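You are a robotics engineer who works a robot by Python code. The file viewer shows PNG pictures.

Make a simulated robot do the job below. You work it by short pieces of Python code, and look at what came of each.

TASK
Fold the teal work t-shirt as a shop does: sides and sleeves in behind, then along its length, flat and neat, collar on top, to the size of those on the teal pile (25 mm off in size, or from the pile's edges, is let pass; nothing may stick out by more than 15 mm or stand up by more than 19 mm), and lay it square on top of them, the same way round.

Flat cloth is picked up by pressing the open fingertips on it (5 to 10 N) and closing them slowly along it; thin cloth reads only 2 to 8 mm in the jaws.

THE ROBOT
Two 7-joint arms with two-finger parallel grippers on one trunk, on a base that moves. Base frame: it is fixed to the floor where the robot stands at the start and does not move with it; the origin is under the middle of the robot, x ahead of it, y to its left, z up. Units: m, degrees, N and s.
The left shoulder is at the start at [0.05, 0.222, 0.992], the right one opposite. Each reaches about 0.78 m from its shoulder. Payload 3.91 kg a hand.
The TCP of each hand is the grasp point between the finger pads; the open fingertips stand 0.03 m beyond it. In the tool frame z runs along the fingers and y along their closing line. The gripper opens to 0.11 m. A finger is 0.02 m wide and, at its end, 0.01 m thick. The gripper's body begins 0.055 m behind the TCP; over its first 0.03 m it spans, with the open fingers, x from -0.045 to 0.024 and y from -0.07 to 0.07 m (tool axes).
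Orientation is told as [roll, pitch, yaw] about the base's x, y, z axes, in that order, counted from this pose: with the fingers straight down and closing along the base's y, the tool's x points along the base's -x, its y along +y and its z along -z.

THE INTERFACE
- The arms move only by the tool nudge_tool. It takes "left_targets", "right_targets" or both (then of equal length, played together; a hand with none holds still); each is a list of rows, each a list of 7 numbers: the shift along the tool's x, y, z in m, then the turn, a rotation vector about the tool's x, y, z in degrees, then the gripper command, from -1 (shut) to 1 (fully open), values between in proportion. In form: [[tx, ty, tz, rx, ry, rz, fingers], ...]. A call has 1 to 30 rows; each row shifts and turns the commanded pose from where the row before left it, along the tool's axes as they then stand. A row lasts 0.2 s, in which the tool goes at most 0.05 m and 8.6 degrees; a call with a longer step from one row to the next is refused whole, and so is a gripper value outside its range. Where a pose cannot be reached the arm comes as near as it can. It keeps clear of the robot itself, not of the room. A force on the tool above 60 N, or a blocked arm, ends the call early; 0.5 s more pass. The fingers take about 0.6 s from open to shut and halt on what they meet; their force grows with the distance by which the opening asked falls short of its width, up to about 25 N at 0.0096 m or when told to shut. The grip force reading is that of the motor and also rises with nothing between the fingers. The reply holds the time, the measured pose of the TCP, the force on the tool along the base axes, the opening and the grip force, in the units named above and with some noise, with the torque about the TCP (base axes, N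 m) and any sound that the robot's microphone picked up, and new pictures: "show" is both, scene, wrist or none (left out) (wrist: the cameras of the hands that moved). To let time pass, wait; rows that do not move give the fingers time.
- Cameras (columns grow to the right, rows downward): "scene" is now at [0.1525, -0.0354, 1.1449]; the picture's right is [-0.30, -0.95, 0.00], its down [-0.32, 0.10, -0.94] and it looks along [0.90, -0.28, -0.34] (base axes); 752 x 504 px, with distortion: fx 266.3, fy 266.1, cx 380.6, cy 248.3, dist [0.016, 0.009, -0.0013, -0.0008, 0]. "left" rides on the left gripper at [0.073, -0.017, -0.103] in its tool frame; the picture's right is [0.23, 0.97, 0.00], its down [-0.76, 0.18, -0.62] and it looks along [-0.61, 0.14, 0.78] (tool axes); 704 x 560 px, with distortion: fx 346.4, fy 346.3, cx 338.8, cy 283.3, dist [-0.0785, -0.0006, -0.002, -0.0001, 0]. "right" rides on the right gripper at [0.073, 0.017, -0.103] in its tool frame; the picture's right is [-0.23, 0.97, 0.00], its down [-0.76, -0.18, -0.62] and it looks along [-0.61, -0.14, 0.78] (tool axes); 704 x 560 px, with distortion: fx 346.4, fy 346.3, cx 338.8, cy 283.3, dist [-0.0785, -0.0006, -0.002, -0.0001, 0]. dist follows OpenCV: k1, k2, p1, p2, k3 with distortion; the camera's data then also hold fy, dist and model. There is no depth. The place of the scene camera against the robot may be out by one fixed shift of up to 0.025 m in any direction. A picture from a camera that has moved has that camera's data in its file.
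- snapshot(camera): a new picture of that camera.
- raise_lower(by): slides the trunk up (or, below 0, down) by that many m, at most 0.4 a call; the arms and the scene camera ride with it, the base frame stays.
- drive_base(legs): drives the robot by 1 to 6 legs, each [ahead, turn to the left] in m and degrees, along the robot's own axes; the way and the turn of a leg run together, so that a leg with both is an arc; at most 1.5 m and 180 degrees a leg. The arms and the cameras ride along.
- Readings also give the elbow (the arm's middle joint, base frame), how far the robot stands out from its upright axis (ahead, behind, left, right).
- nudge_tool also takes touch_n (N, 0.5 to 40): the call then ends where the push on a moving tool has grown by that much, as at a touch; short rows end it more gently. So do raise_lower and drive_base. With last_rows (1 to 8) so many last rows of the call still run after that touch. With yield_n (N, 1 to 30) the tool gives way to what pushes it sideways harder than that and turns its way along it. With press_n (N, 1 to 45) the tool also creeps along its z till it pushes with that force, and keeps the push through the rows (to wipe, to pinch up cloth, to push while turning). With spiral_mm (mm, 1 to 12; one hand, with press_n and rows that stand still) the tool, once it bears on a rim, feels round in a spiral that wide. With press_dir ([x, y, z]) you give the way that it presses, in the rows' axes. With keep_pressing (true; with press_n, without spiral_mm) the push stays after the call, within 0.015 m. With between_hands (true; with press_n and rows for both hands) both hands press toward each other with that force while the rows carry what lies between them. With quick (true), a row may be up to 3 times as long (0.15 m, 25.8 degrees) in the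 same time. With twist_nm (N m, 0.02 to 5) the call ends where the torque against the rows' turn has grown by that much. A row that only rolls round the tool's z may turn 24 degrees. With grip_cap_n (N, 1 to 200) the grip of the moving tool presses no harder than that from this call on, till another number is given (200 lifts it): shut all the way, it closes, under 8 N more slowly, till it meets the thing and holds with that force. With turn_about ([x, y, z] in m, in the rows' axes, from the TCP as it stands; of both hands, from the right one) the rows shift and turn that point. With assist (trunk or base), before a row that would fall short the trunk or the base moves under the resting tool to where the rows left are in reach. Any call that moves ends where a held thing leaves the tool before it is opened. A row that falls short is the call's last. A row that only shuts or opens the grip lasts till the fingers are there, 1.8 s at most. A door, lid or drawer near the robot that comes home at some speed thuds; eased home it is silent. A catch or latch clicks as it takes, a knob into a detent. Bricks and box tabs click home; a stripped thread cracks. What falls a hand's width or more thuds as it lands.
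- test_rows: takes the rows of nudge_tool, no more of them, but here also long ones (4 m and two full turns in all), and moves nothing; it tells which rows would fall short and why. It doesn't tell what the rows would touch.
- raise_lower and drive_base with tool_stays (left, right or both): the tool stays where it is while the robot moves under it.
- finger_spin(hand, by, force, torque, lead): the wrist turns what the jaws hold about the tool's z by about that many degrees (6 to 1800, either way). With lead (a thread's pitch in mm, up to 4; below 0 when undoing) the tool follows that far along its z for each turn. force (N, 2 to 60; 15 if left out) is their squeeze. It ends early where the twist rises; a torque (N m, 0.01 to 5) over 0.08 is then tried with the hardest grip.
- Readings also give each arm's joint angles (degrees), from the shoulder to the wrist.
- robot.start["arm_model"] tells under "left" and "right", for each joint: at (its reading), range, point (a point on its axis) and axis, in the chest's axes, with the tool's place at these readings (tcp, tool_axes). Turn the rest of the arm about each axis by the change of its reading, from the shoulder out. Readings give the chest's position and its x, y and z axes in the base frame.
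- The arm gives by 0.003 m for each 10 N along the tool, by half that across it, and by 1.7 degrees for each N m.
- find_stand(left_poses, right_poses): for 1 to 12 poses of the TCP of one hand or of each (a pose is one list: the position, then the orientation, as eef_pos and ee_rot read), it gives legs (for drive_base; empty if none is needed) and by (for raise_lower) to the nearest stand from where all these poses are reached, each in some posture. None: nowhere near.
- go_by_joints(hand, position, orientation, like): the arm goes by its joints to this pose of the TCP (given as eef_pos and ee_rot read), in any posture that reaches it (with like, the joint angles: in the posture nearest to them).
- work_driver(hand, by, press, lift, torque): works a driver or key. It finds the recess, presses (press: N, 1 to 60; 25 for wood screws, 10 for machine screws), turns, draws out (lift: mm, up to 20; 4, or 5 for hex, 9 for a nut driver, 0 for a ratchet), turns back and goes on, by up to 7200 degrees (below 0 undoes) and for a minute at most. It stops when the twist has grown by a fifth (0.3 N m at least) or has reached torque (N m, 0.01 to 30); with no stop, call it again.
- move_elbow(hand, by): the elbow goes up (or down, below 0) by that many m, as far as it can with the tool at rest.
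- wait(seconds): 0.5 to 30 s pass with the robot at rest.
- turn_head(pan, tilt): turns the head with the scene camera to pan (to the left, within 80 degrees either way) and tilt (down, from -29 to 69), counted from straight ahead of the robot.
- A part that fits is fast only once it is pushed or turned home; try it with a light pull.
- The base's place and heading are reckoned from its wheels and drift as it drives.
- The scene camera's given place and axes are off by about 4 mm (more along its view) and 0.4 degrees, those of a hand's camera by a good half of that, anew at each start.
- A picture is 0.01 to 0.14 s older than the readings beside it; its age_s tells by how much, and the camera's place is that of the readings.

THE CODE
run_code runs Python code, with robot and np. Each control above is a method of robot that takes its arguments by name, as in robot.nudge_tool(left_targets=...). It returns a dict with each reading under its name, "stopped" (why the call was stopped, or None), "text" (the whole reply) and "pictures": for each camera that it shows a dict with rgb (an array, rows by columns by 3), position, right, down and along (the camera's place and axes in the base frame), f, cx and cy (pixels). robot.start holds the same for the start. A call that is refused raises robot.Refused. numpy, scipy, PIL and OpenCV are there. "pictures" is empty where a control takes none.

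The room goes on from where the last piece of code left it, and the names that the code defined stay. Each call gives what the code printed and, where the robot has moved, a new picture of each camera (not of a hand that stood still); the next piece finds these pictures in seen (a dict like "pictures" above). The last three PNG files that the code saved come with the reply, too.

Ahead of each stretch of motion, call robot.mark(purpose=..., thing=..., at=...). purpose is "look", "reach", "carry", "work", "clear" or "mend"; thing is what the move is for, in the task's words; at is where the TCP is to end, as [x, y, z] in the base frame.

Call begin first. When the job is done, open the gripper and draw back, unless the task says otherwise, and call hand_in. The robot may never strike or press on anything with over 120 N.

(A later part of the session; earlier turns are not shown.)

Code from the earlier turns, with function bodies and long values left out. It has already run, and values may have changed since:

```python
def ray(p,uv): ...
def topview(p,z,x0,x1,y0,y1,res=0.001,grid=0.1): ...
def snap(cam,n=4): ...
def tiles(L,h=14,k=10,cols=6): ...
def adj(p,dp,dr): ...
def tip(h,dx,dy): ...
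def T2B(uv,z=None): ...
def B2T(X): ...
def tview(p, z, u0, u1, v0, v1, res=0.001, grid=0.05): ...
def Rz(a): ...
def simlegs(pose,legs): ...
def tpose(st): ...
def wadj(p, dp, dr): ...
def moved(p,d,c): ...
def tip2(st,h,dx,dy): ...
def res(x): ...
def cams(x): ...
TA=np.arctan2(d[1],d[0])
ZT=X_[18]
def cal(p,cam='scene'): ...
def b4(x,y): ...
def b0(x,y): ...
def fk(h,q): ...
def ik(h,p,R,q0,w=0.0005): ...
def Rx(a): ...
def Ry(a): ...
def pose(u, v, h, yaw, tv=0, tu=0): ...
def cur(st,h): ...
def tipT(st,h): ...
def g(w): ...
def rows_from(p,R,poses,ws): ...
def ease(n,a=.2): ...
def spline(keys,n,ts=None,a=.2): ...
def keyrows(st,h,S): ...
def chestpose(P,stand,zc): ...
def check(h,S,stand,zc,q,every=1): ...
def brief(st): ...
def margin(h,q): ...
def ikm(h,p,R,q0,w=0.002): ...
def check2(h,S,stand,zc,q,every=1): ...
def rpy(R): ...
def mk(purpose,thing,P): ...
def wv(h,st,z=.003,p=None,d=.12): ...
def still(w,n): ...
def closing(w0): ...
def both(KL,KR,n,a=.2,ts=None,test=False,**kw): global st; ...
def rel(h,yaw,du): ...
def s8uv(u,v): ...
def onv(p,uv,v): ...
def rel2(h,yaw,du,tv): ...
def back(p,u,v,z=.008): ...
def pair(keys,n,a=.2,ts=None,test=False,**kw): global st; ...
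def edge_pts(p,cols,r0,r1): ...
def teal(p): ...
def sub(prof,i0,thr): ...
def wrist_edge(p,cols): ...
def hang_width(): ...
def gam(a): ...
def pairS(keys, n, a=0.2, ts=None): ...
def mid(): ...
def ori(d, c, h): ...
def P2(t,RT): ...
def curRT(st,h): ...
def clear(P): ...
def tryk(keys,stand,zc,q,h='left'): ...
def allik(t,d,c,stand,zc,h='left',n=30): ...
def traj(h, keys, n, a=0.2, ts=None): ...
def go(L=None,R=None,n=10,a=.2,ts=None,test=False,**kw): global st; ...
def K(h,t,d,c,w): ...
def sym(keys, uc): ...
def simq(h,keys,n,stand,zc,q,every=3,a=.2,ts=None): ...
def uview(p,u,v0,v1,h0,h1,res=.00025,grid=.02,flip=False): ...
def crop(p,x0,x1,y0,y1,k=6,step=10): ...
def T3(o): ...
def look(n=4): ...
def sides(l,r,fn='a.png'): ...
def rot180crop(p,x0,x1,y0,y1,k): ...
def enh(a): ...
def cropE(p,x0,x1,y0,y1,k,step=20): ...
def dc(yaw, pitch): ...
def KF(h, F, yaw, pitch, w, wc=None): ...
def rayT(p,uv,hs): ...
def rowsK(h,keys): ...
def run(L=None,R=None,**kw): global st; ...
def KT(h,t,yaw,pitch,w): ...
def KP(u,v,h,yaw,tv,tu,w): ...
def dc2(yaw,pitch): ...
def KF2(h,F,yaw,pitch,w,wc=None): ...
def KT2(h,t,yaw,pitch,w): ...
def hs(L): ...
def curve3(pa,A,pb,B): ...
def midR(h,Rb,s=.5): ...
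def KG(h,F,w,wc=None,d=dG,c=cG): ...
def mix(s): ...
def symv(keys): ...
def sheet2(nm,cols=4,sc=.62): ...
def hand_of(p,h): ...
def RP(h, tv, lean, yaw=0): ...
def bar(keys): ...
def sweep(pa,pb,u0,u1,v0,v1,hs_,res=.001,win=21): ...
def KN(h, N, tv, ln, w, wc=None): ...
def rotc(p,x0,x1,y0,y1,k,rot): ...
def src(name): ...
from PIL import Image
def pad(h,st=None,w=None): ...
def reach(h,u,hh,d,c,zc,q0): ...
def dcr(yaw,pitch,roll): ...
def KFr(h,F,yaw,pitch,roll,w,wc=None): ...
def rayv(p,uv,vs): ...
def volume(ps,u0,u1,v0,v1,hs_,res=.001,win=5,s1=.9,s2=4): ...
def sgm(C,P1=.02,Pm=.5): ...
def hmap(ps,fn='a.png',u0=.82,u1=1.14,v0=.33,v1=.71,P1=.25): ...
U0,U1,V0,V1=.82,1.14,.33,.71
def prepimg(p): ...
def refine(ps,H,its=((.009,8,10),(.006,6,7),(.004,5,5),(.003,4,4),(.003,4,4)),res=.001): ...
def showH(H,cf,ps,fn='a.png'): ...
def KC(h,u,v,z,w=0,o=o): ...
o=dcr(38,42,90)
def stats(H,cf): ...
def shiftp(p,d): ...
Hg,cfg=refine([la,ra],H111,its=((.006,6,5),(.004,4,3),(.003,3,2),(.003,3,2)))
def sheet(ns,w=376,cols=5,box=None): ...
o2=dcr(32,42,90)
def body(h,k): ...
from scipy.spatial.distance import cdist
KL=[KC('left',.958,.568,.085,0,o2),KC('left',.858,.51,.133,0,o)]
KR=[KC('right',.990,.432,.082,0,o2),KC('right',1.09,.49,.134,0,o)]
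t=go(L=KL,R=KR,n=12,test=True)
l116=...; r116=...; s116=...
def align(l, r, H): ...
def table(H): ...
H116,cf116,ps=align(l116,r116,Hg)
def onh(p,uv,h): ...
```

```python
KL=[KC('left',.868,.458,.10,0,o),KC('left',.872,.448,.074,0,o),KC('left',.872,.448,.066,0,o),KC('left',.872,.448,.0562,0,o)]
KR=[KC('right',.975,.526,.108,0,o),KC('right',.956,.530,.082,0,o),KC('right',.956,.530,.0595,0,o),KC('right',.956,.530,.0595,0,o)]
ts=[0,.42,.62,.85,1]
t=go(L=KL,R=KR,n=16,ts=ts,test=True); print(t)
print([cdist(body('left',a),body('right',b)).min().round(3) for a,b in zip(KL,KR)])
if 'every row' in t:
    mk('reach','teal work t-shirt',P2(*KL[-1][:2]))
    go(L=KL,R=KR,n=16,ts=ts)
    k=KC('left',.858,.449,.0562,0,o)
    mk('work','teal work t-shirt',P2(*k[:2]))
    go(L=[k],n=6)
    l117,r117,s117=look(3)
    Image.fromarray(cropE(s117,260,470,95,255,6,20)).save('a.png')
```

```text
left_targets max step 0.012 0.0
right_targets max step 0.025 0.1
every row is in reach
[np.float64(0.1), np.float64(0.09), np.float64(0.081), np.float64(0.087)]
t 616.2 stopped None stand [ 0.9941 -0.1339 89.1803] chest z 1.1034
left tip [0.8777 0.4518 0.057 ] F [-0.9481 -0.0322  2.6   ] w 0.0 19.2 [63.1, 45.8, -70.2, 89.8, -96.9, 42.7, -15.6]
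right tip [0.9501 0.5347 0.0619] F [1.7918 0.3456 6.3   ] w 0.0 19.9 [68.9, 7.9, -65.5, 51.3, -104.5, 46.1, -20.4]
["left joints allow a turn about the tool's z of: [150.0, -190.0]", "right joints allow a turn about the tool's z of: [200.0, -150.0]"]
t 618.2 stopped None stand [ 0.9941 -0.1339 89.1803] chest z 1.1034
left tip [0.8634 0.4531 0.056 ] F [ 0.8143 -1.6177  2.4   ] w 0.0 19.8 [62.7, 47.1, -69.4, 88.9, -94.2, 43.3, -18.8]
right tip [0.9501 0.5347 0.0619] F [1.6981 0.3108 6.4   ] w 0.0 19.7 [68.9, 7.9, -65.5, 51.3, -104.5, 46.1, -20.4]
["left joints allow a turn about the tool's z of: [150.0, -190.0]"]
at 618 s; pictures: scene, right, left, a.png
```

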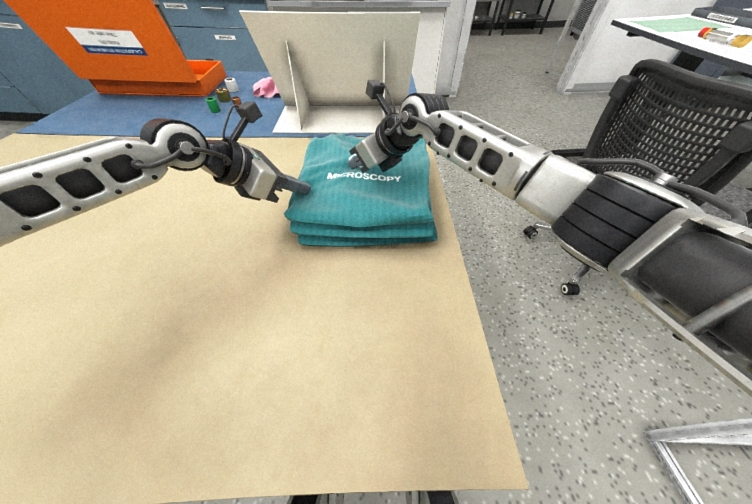

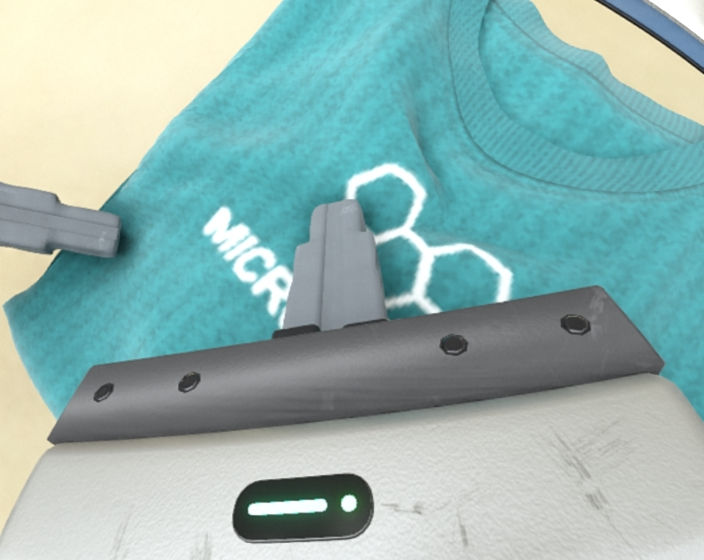

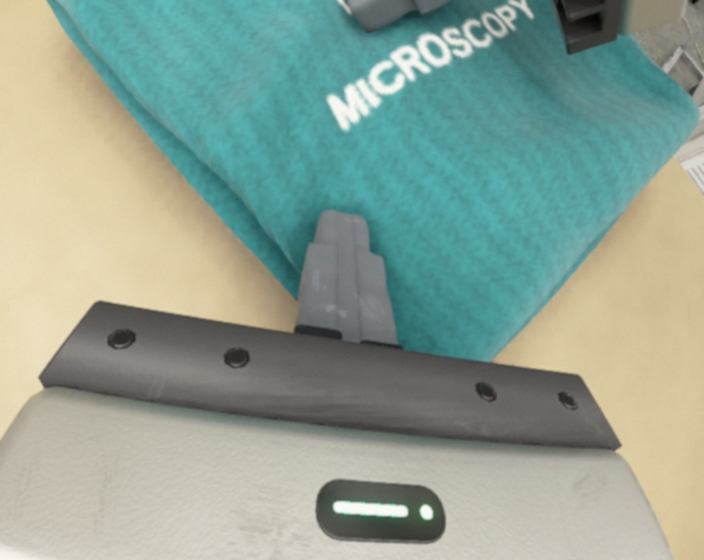

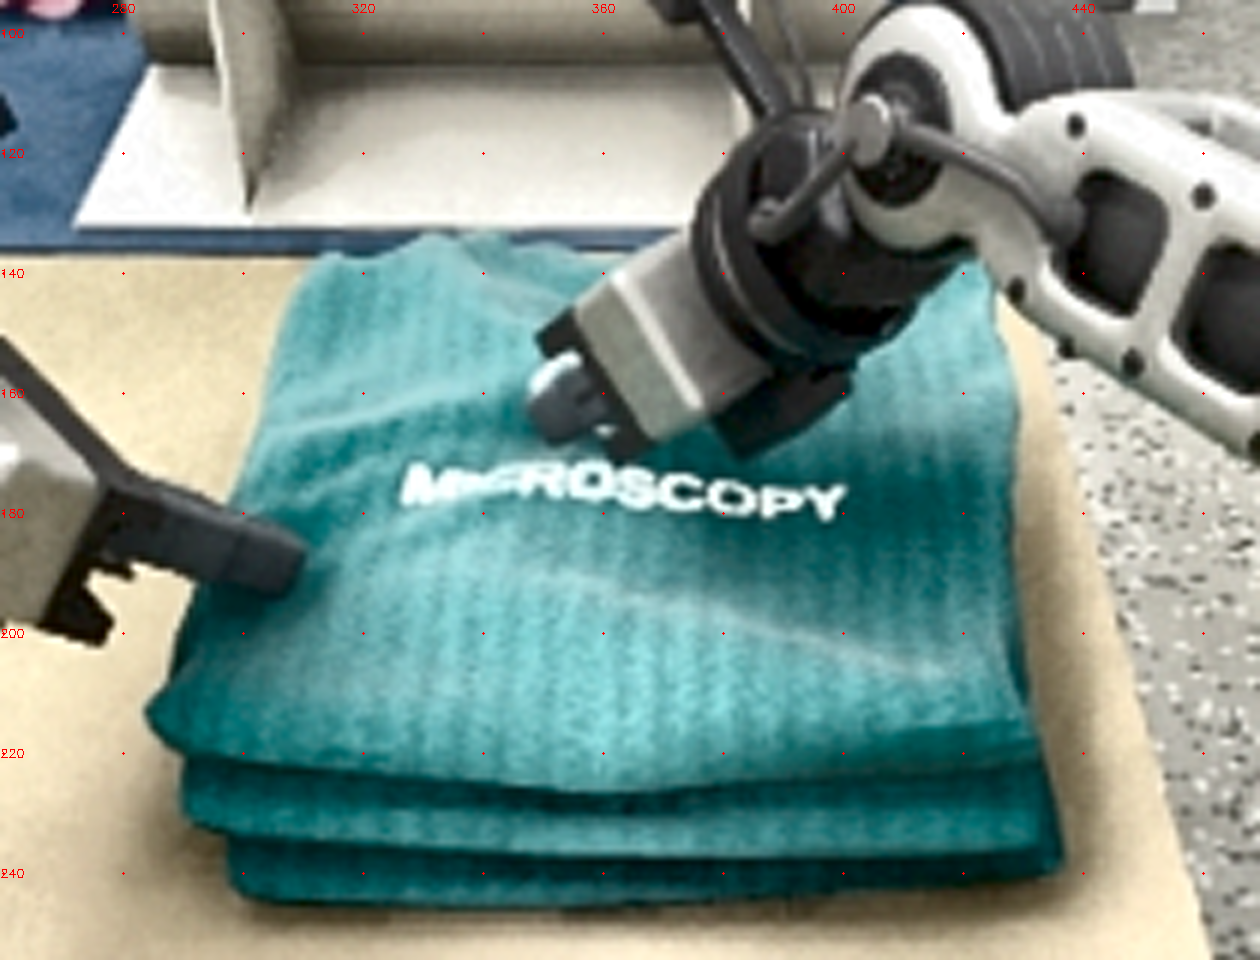

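```python
KL=[KC('left',.858,.449,.074,0,o),KC('left',.858,.47,.105,0,o),KC('left',.858,.50,.133,0,o)]
KR=[KC('right',.956,.530,.0605,0,o),KC('right',.962,.527,.092,0,o),KC('right',1.09,.49,.134,0,o)]
ts=[0,.22,.45,1]
t=go(L=KL,R=KR,n=14,ts=ts,test=True); print(t)
if 'every row' in t:
    mk('clear','teal work t-shirt',P2(*KL[-1][:2]))
    go(L=KL,R=KR,n=14,ts=ts)
    l118,r118,s118=look(8)
    H118,cf118,ps=align(l118,r118,H116); stats(H118,cf118); table(H118); showH(H118,cf118,ps)
    Image.fromarray(cropE(s118,260,470,95,255,7,20)).save('b.png')
    Image.fromarray(np.hstack([cropE(s118,276,326,140,240,12,5),cropE(s118,400,450,140,240,12,5)])).save('c.png')
```

```text
left_targets max step 0.016 0.1
right_targets max step 0.029 0.1
every row is in reach
t 621.4 stopped None stand [ 0.9941 -0.1339 89.1803] chest z 1.1034
left tip [0.8634 0.5047 0.1328] F [-1.315  -1.3419  0.3   ] w 0.0 18.8 [72.8, 39.8, -65.9, 75.9, -88.5, 54.1, -23.6]
right tip [1.0851 0.4939 0.1322] F [-0.6187  0.5169  0.4   ] w 0.0 20.0 [69.2, 33.7, -60.3, 78.2, -97.7, 57.0, -17.7]
["left joints allow a turn about the tool's z of: [140.0, -190.0]", "right joints allow a turn about the tool's z of: [190.0, -150.0]"]
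dv (np.float32(0.66244775), 0.0012)
median 0.0568 max 0.0736 at 0.956 0.531
      [0.91, 0.92, 0.93, 0.94, 0.95, 0.96, 0.97, 0.98, 0.99, 1.0, 1.01, 1.02, 1.03]
0.61 [58, 55, 51, 54, 50, 47, 44, 44, 52, 53, 55, 57, 57]
0.60 [57, 58, 56, 56, 52, 48, 46, 51, 53, 54, 56, 58, 56]
0.59 [63, 65, 65, 64, 61, 53, 50, 51, 53, 56, 58, 57, 56]
0.58 [60, 63, 65, 66, 65, 61, 55, 52, 54, 57, 58, 57, 60]
0.57 [58, 61, 64, 66, 66, 60, 59, 55, 57, 58, 58, 59, 61]
0.56 [57, 67, 65, 68, 68, 63, 61, 62, 64, 65, 64, 63, 63]
0.55 [58, 59, 67, 68, 69, 66, 64, 67, 68, 68, 66, 64, 63]
0.54 [56, 57, 67, 69, 70, 69, 72, 72, 70, 69, 63, 62, 59]
0.53 [59, 63, 70, 70, 72, 73, 73, 72, 69, 67, 62, 60, 55]
0.52 [66, 67, 69, 69, 71, 73, 73, 70, 67, 65, 61, 56, 54]
0.51 [66, 66, 67, 66, 69, 70, 71, 69, 66, 62, 59, 56, 54]
0.50 [58, 63, 60, 63, 68, 67, 66, 65, 62, 60, 58, 55, 54]
0.49 [53, 55, 60, 63, 65, 65, 63, 62, 60, 59, 58, 55, 62]
0.48 [54, 55, 60, 62, 64, 63, 60, 58, 57, 57, 57, 54, 54]
at 621 s; pictures: scene, right, left, a.png, b.png, c.png
```

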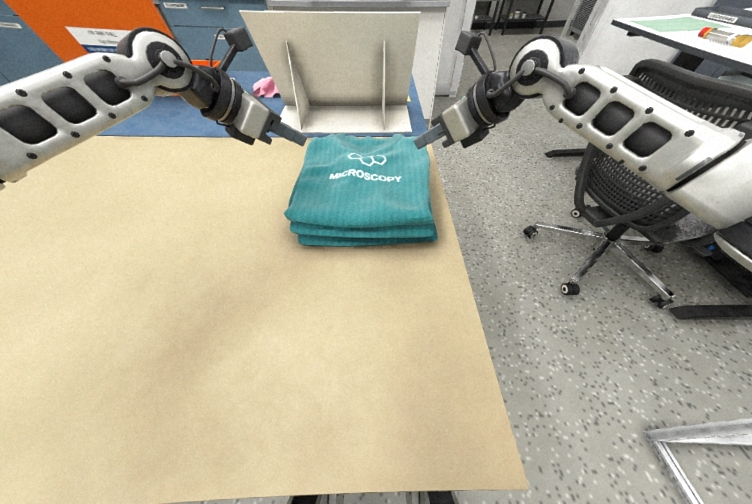

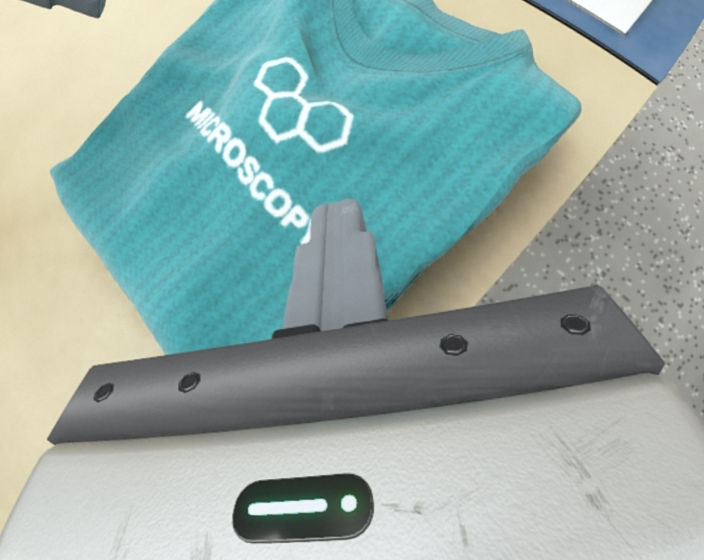

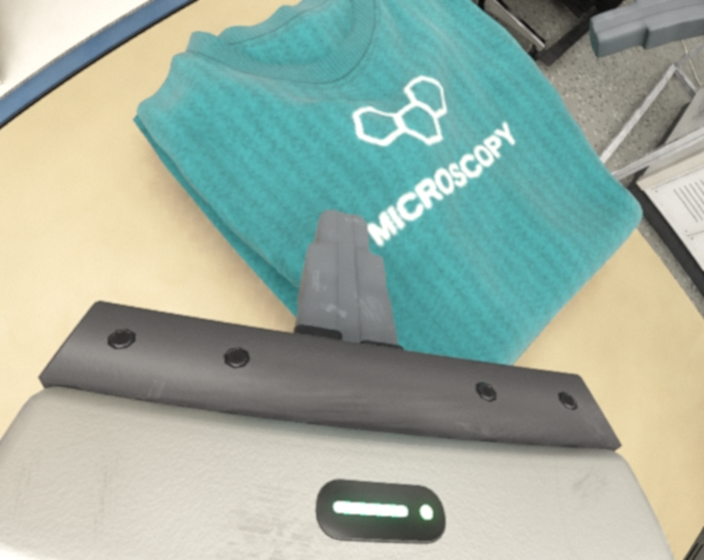

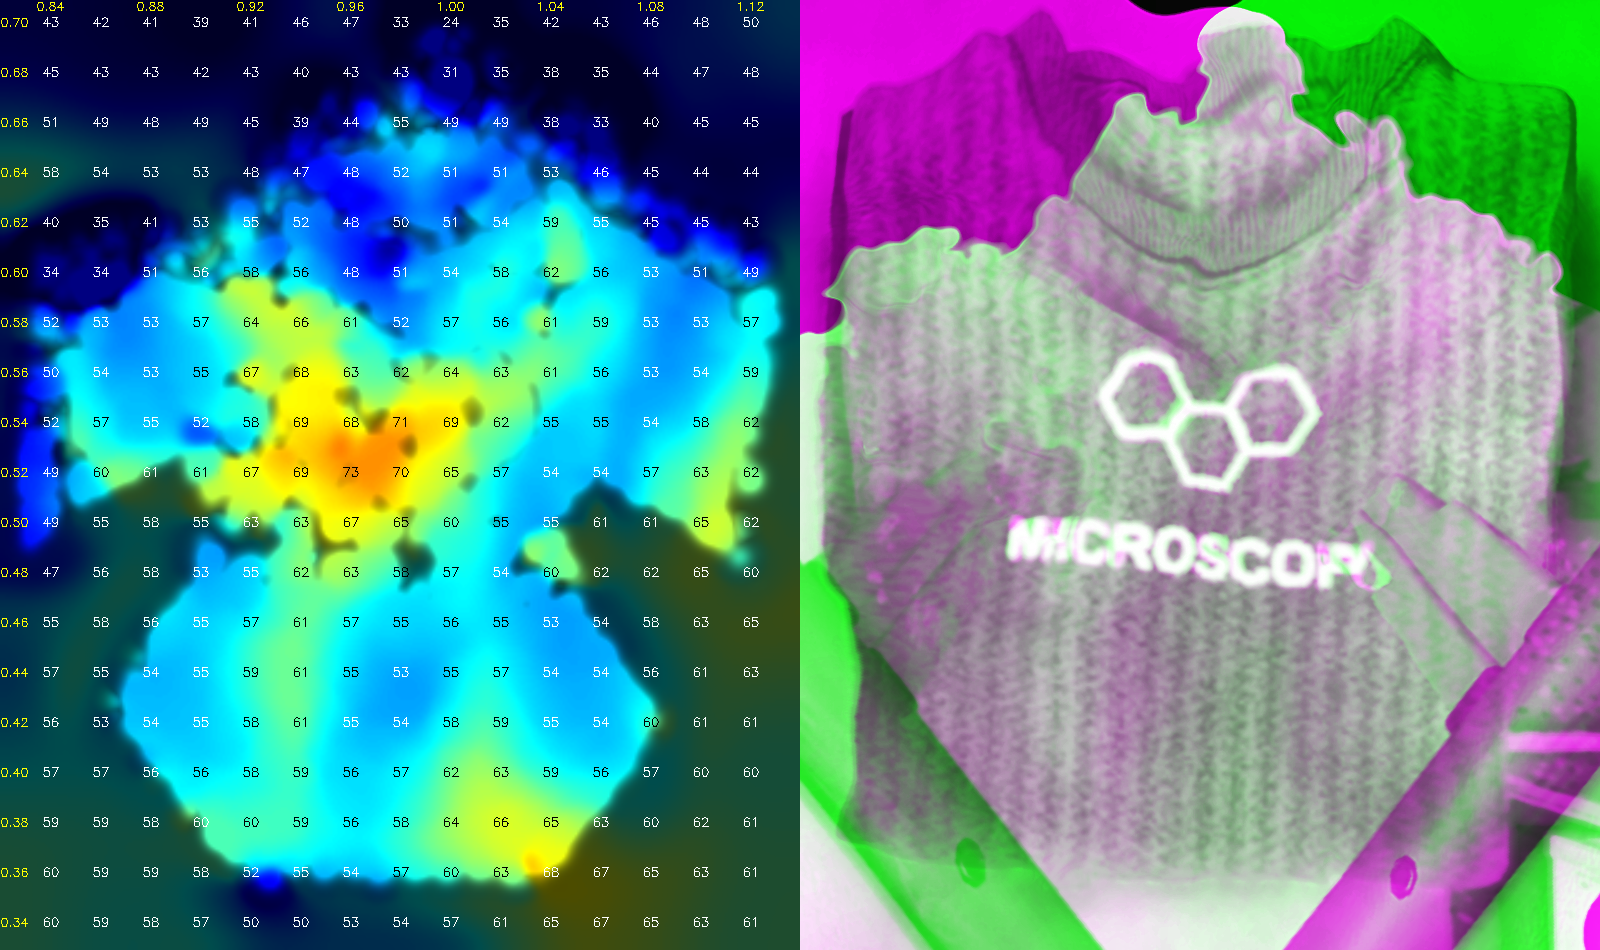

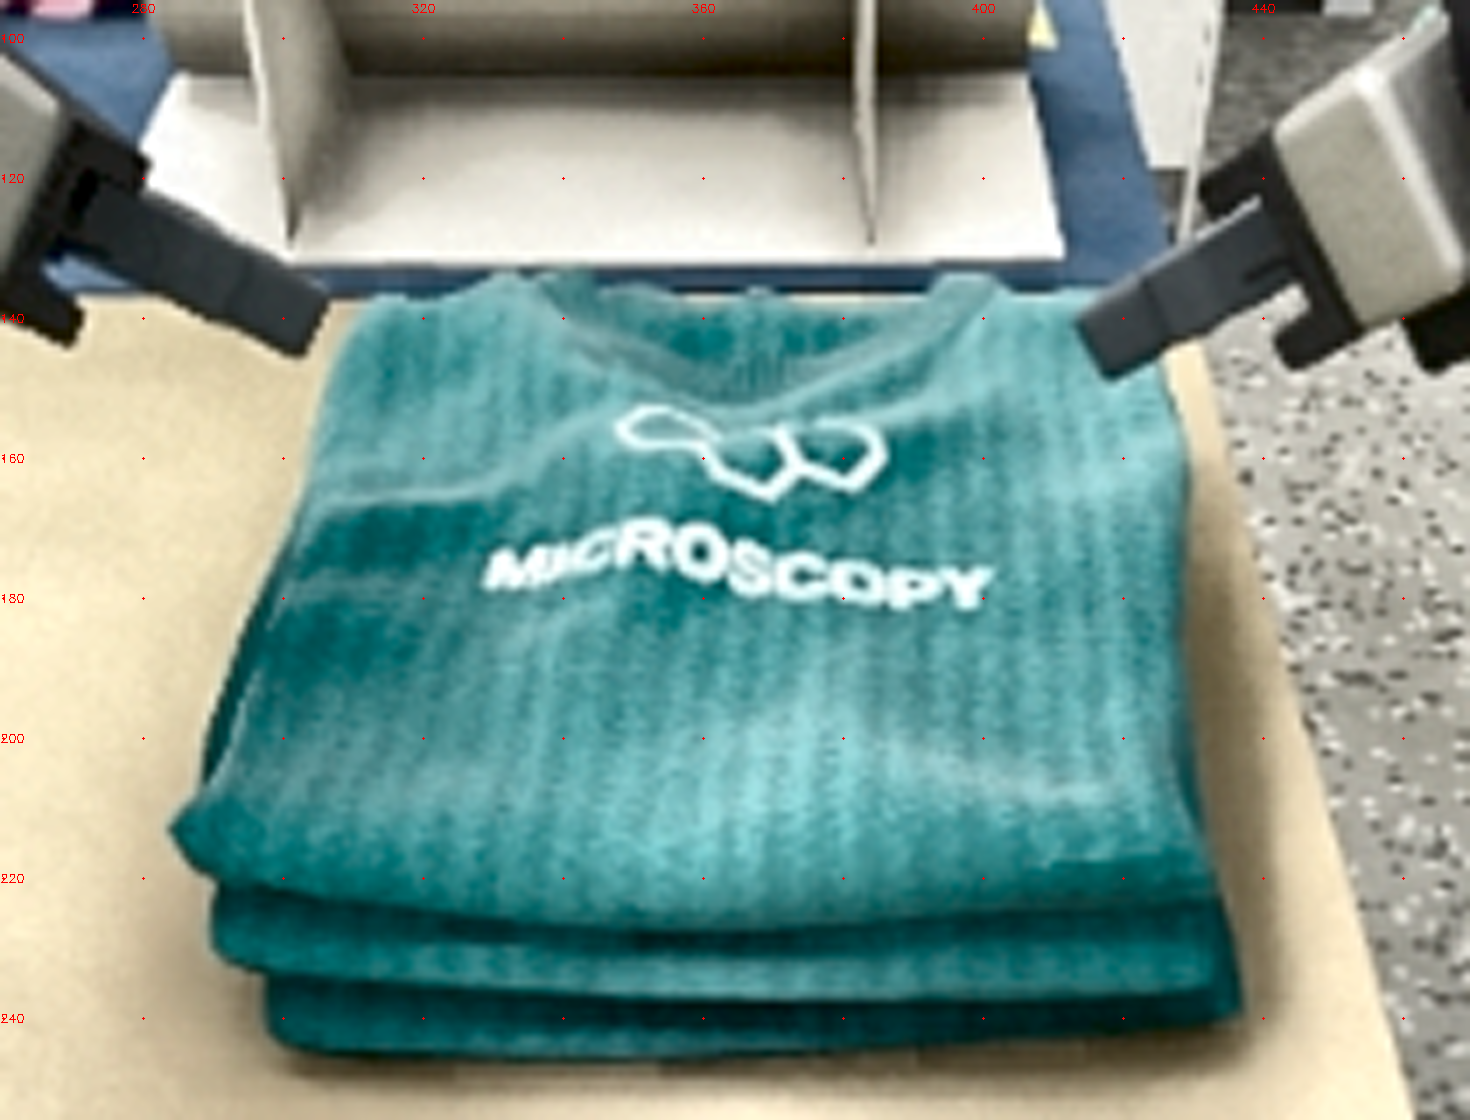

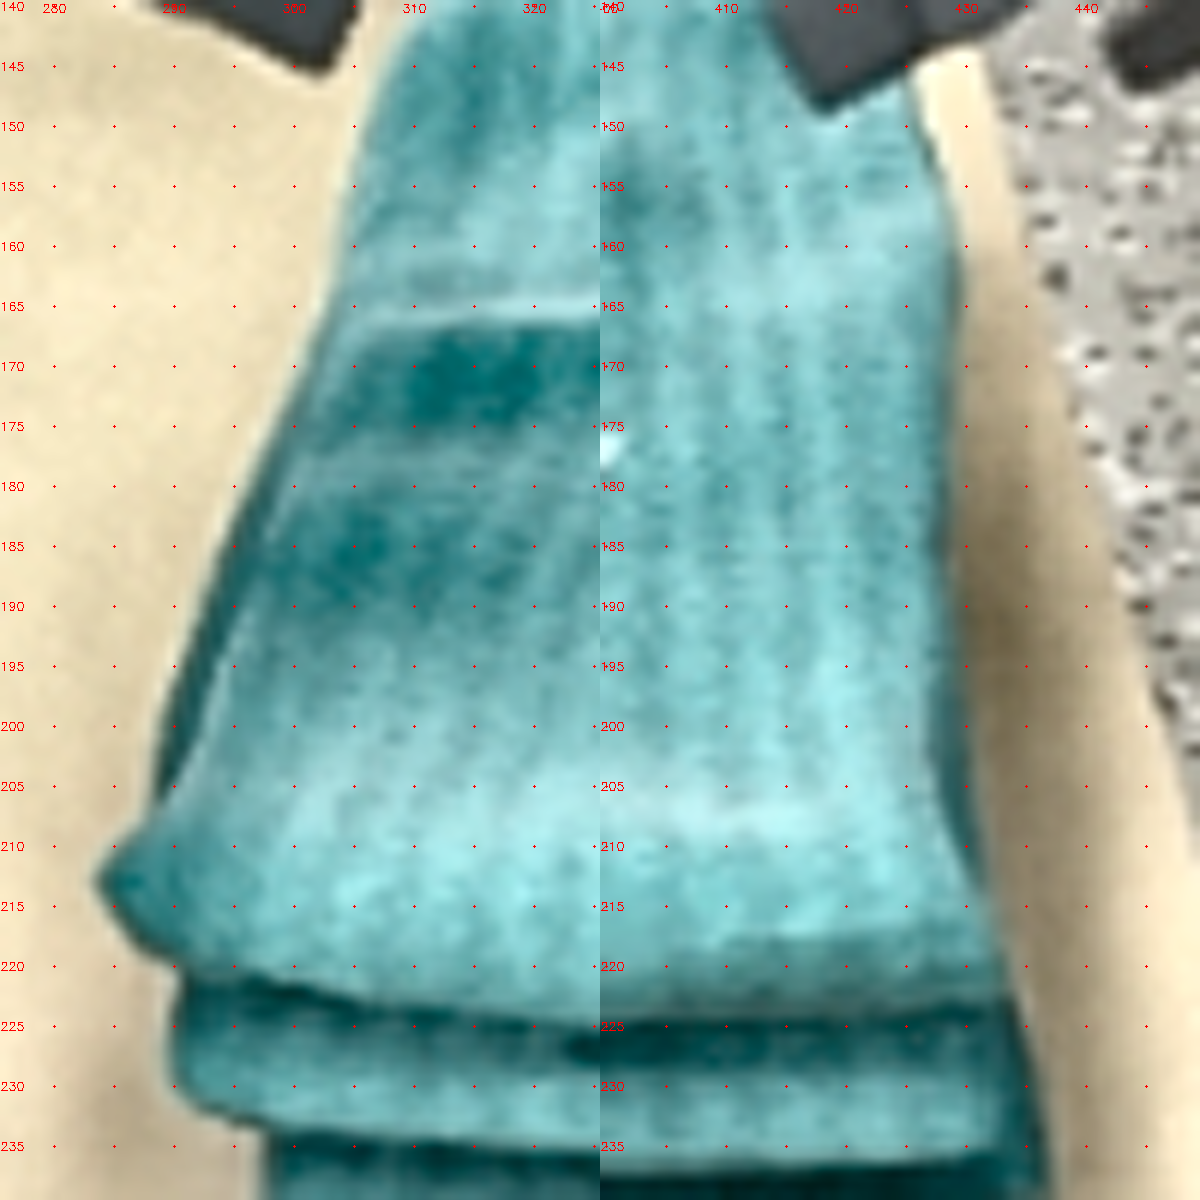

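```python
o3=dcr(38,38,90)
KL=[K('left',(.78,.36,.21),*o3,.10)]; KR=[K('right',(1.17,.36,.21),*o3,.10)]
t=go(L=KL,R=KR,n=10,test=True); print(t)
if 'every row' in t:
    mk('clear','teal work t-shirt',P2(*KL[-1][:2]))
    go(L=KL,R=KR,n=10)
    l119,r119,s119=look(8)
    Image.fromarray(cropE(s119,260,470,95,255,7,20)).save('b.png')
    Image.fromarray(np.hstack([tview(p,ZT+.056,.80,1.16,.32,.73,.0006) for p in (l119,s119,r119)])).save('a.png')
```

```text
left_targets max step 0.022 0.5
right_targets max step 0.021 0.5
every row is in reach
t 623.8 stopped None stand [ 0.9941 -0.1339 89.1803] chest z 1.1034
left tip [0.7804 0.359  0.2099] F [-1.1168 -1.5883  2.    ] w 0.0997 0.1 [68.0, 73.9, -56.3, 112.7, -76.9, 53.8, -17.2]
right tip [1.1696 0.3598 0.2099] F [ 1.1678 -0.8463 -0.8   ] w 0.0999 0.0 [63.4, 64.9, -49.4, 113.9, -86.3, 57.9, -9.3]
["left joints allow a turn about the tool's z of: [150.0, -190.0]", "right joints allow a turn about the tool's z of: [180.0, -160.0]"]
at 624 s; pictures: scene, right, left, b.png, a.png
```

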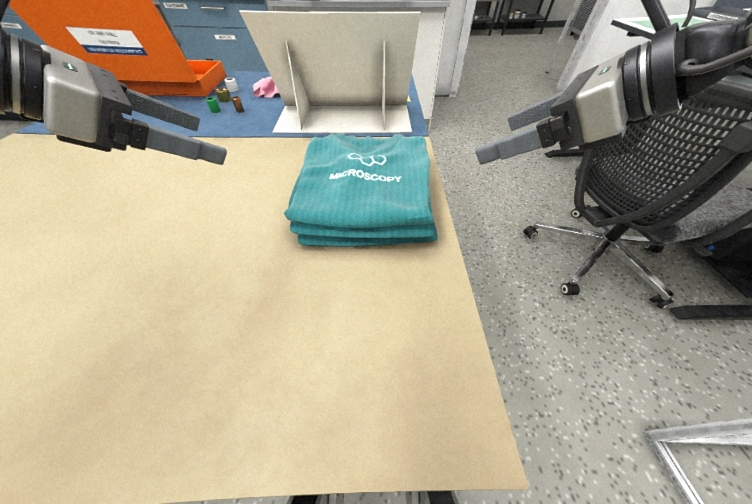

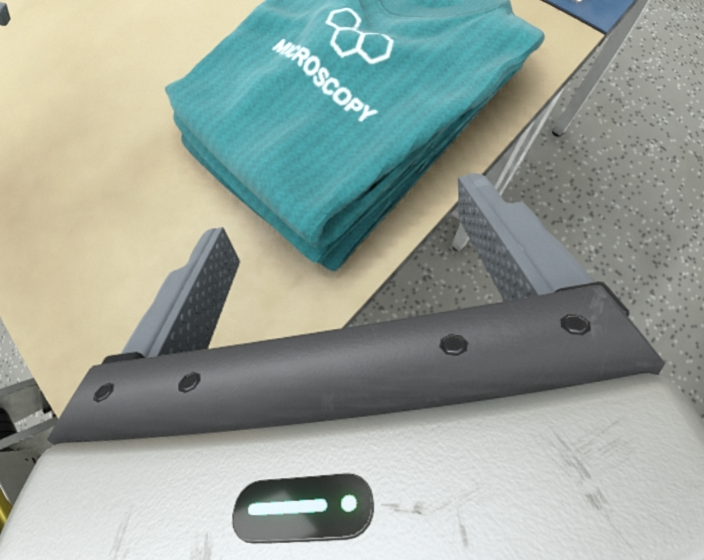

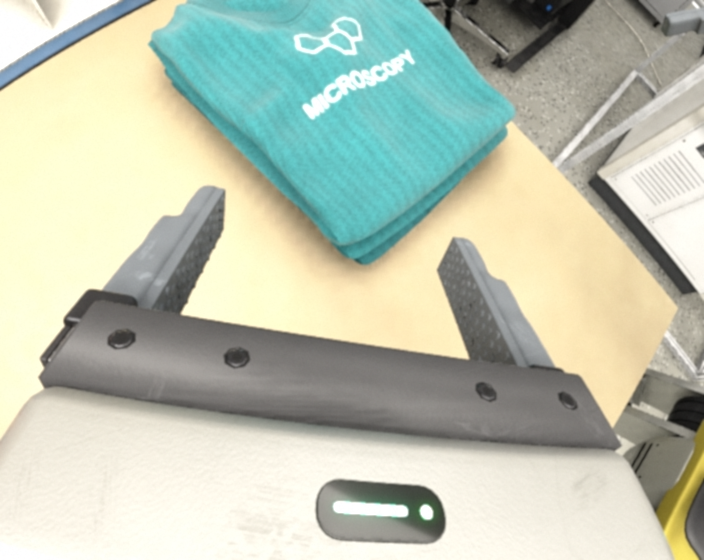

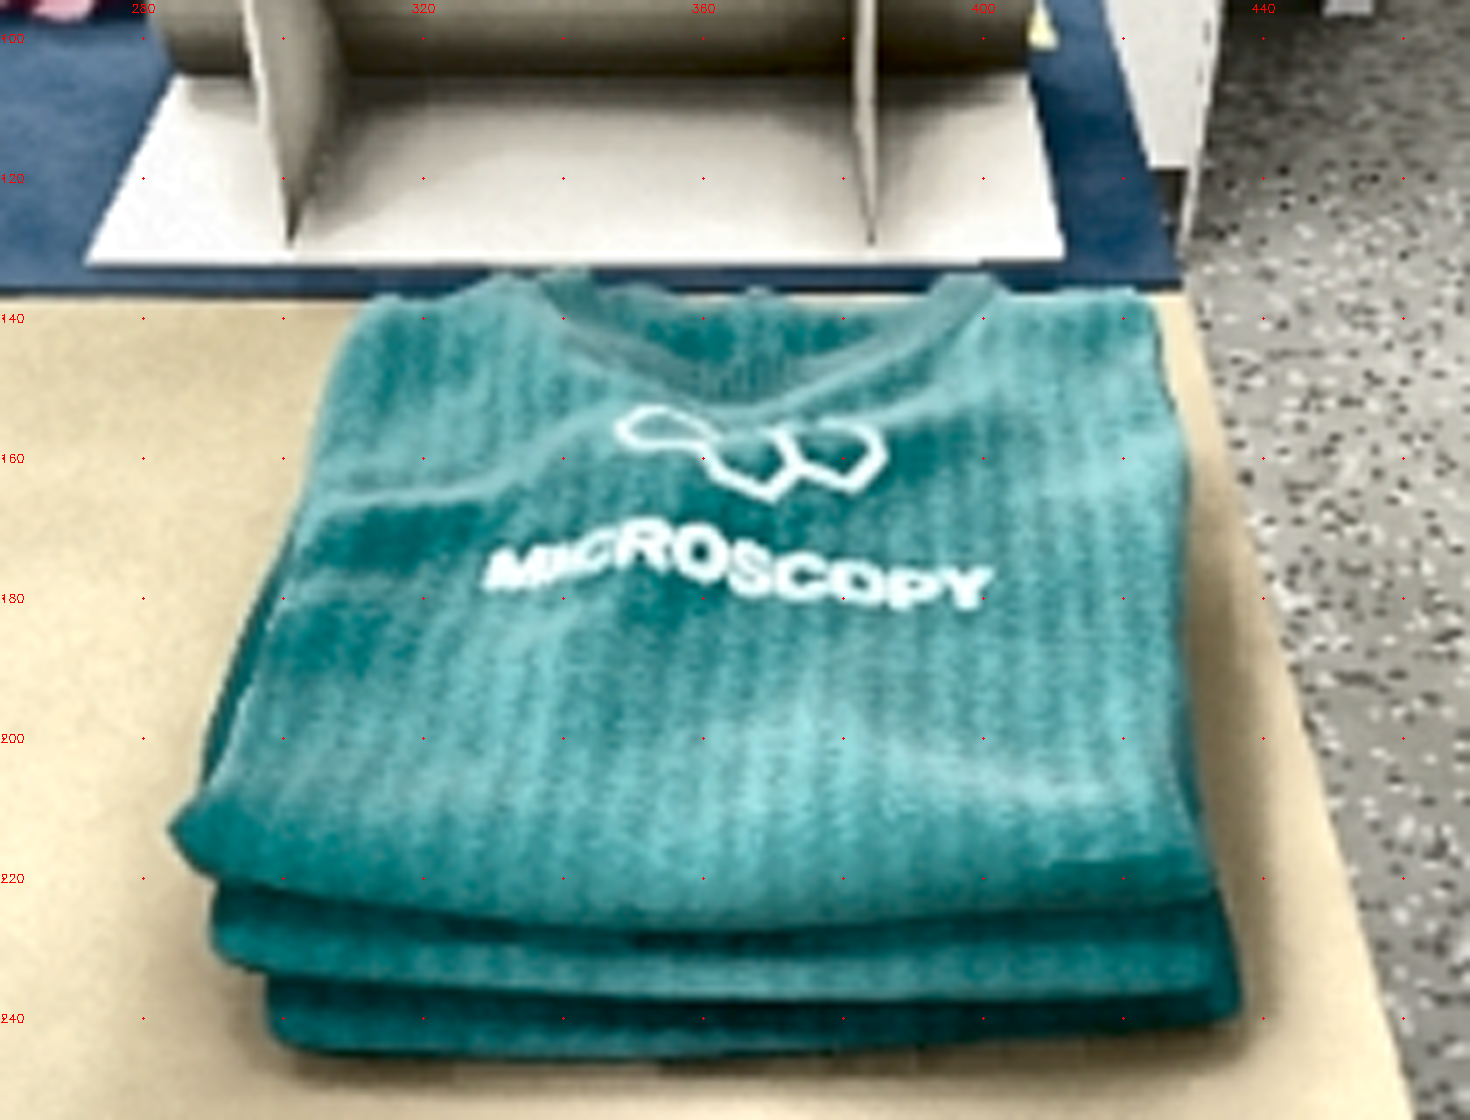

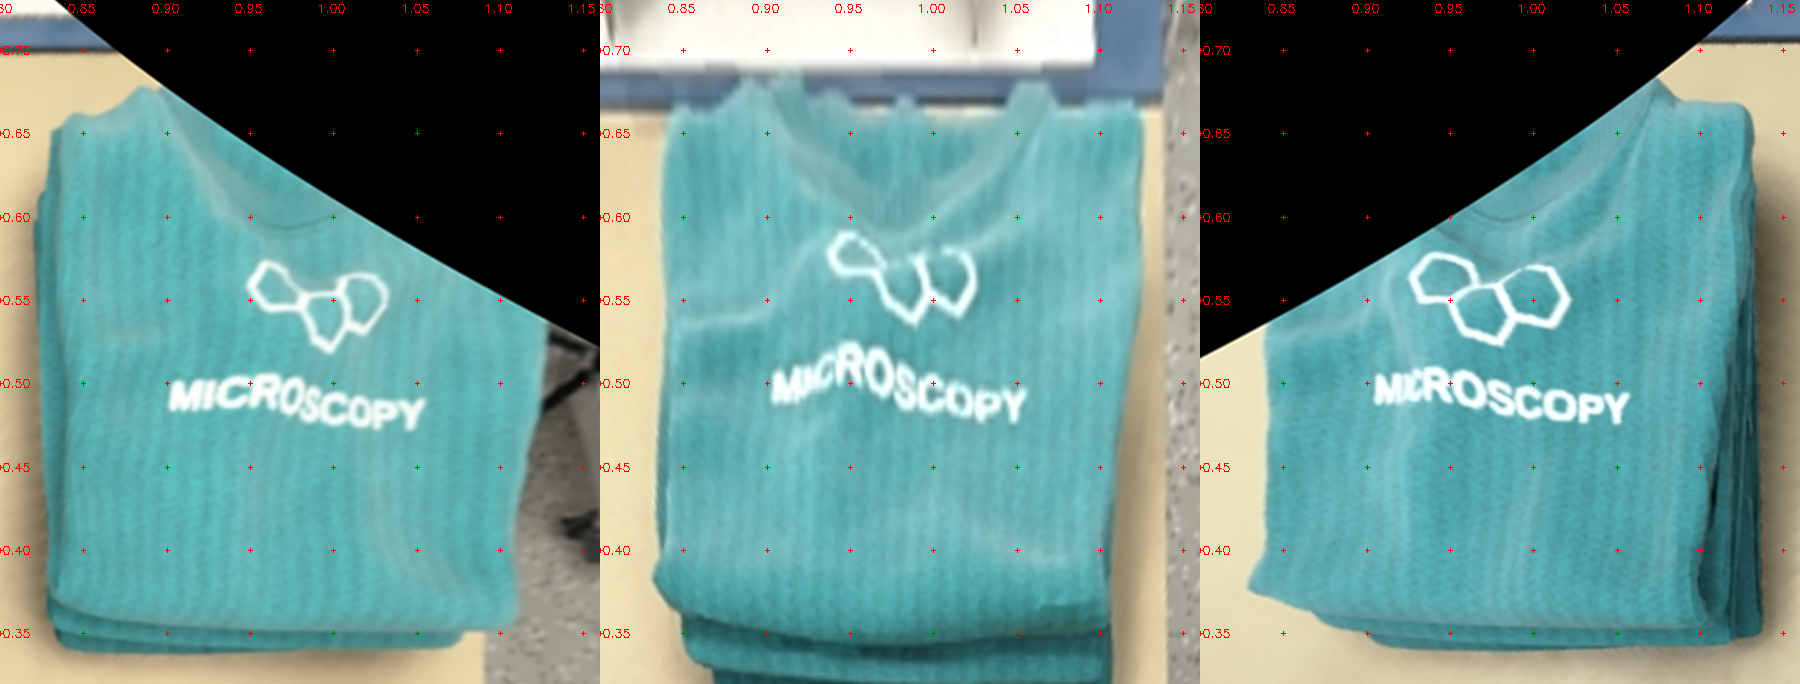

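Request:
hand_in()

```text
Handed in.
```

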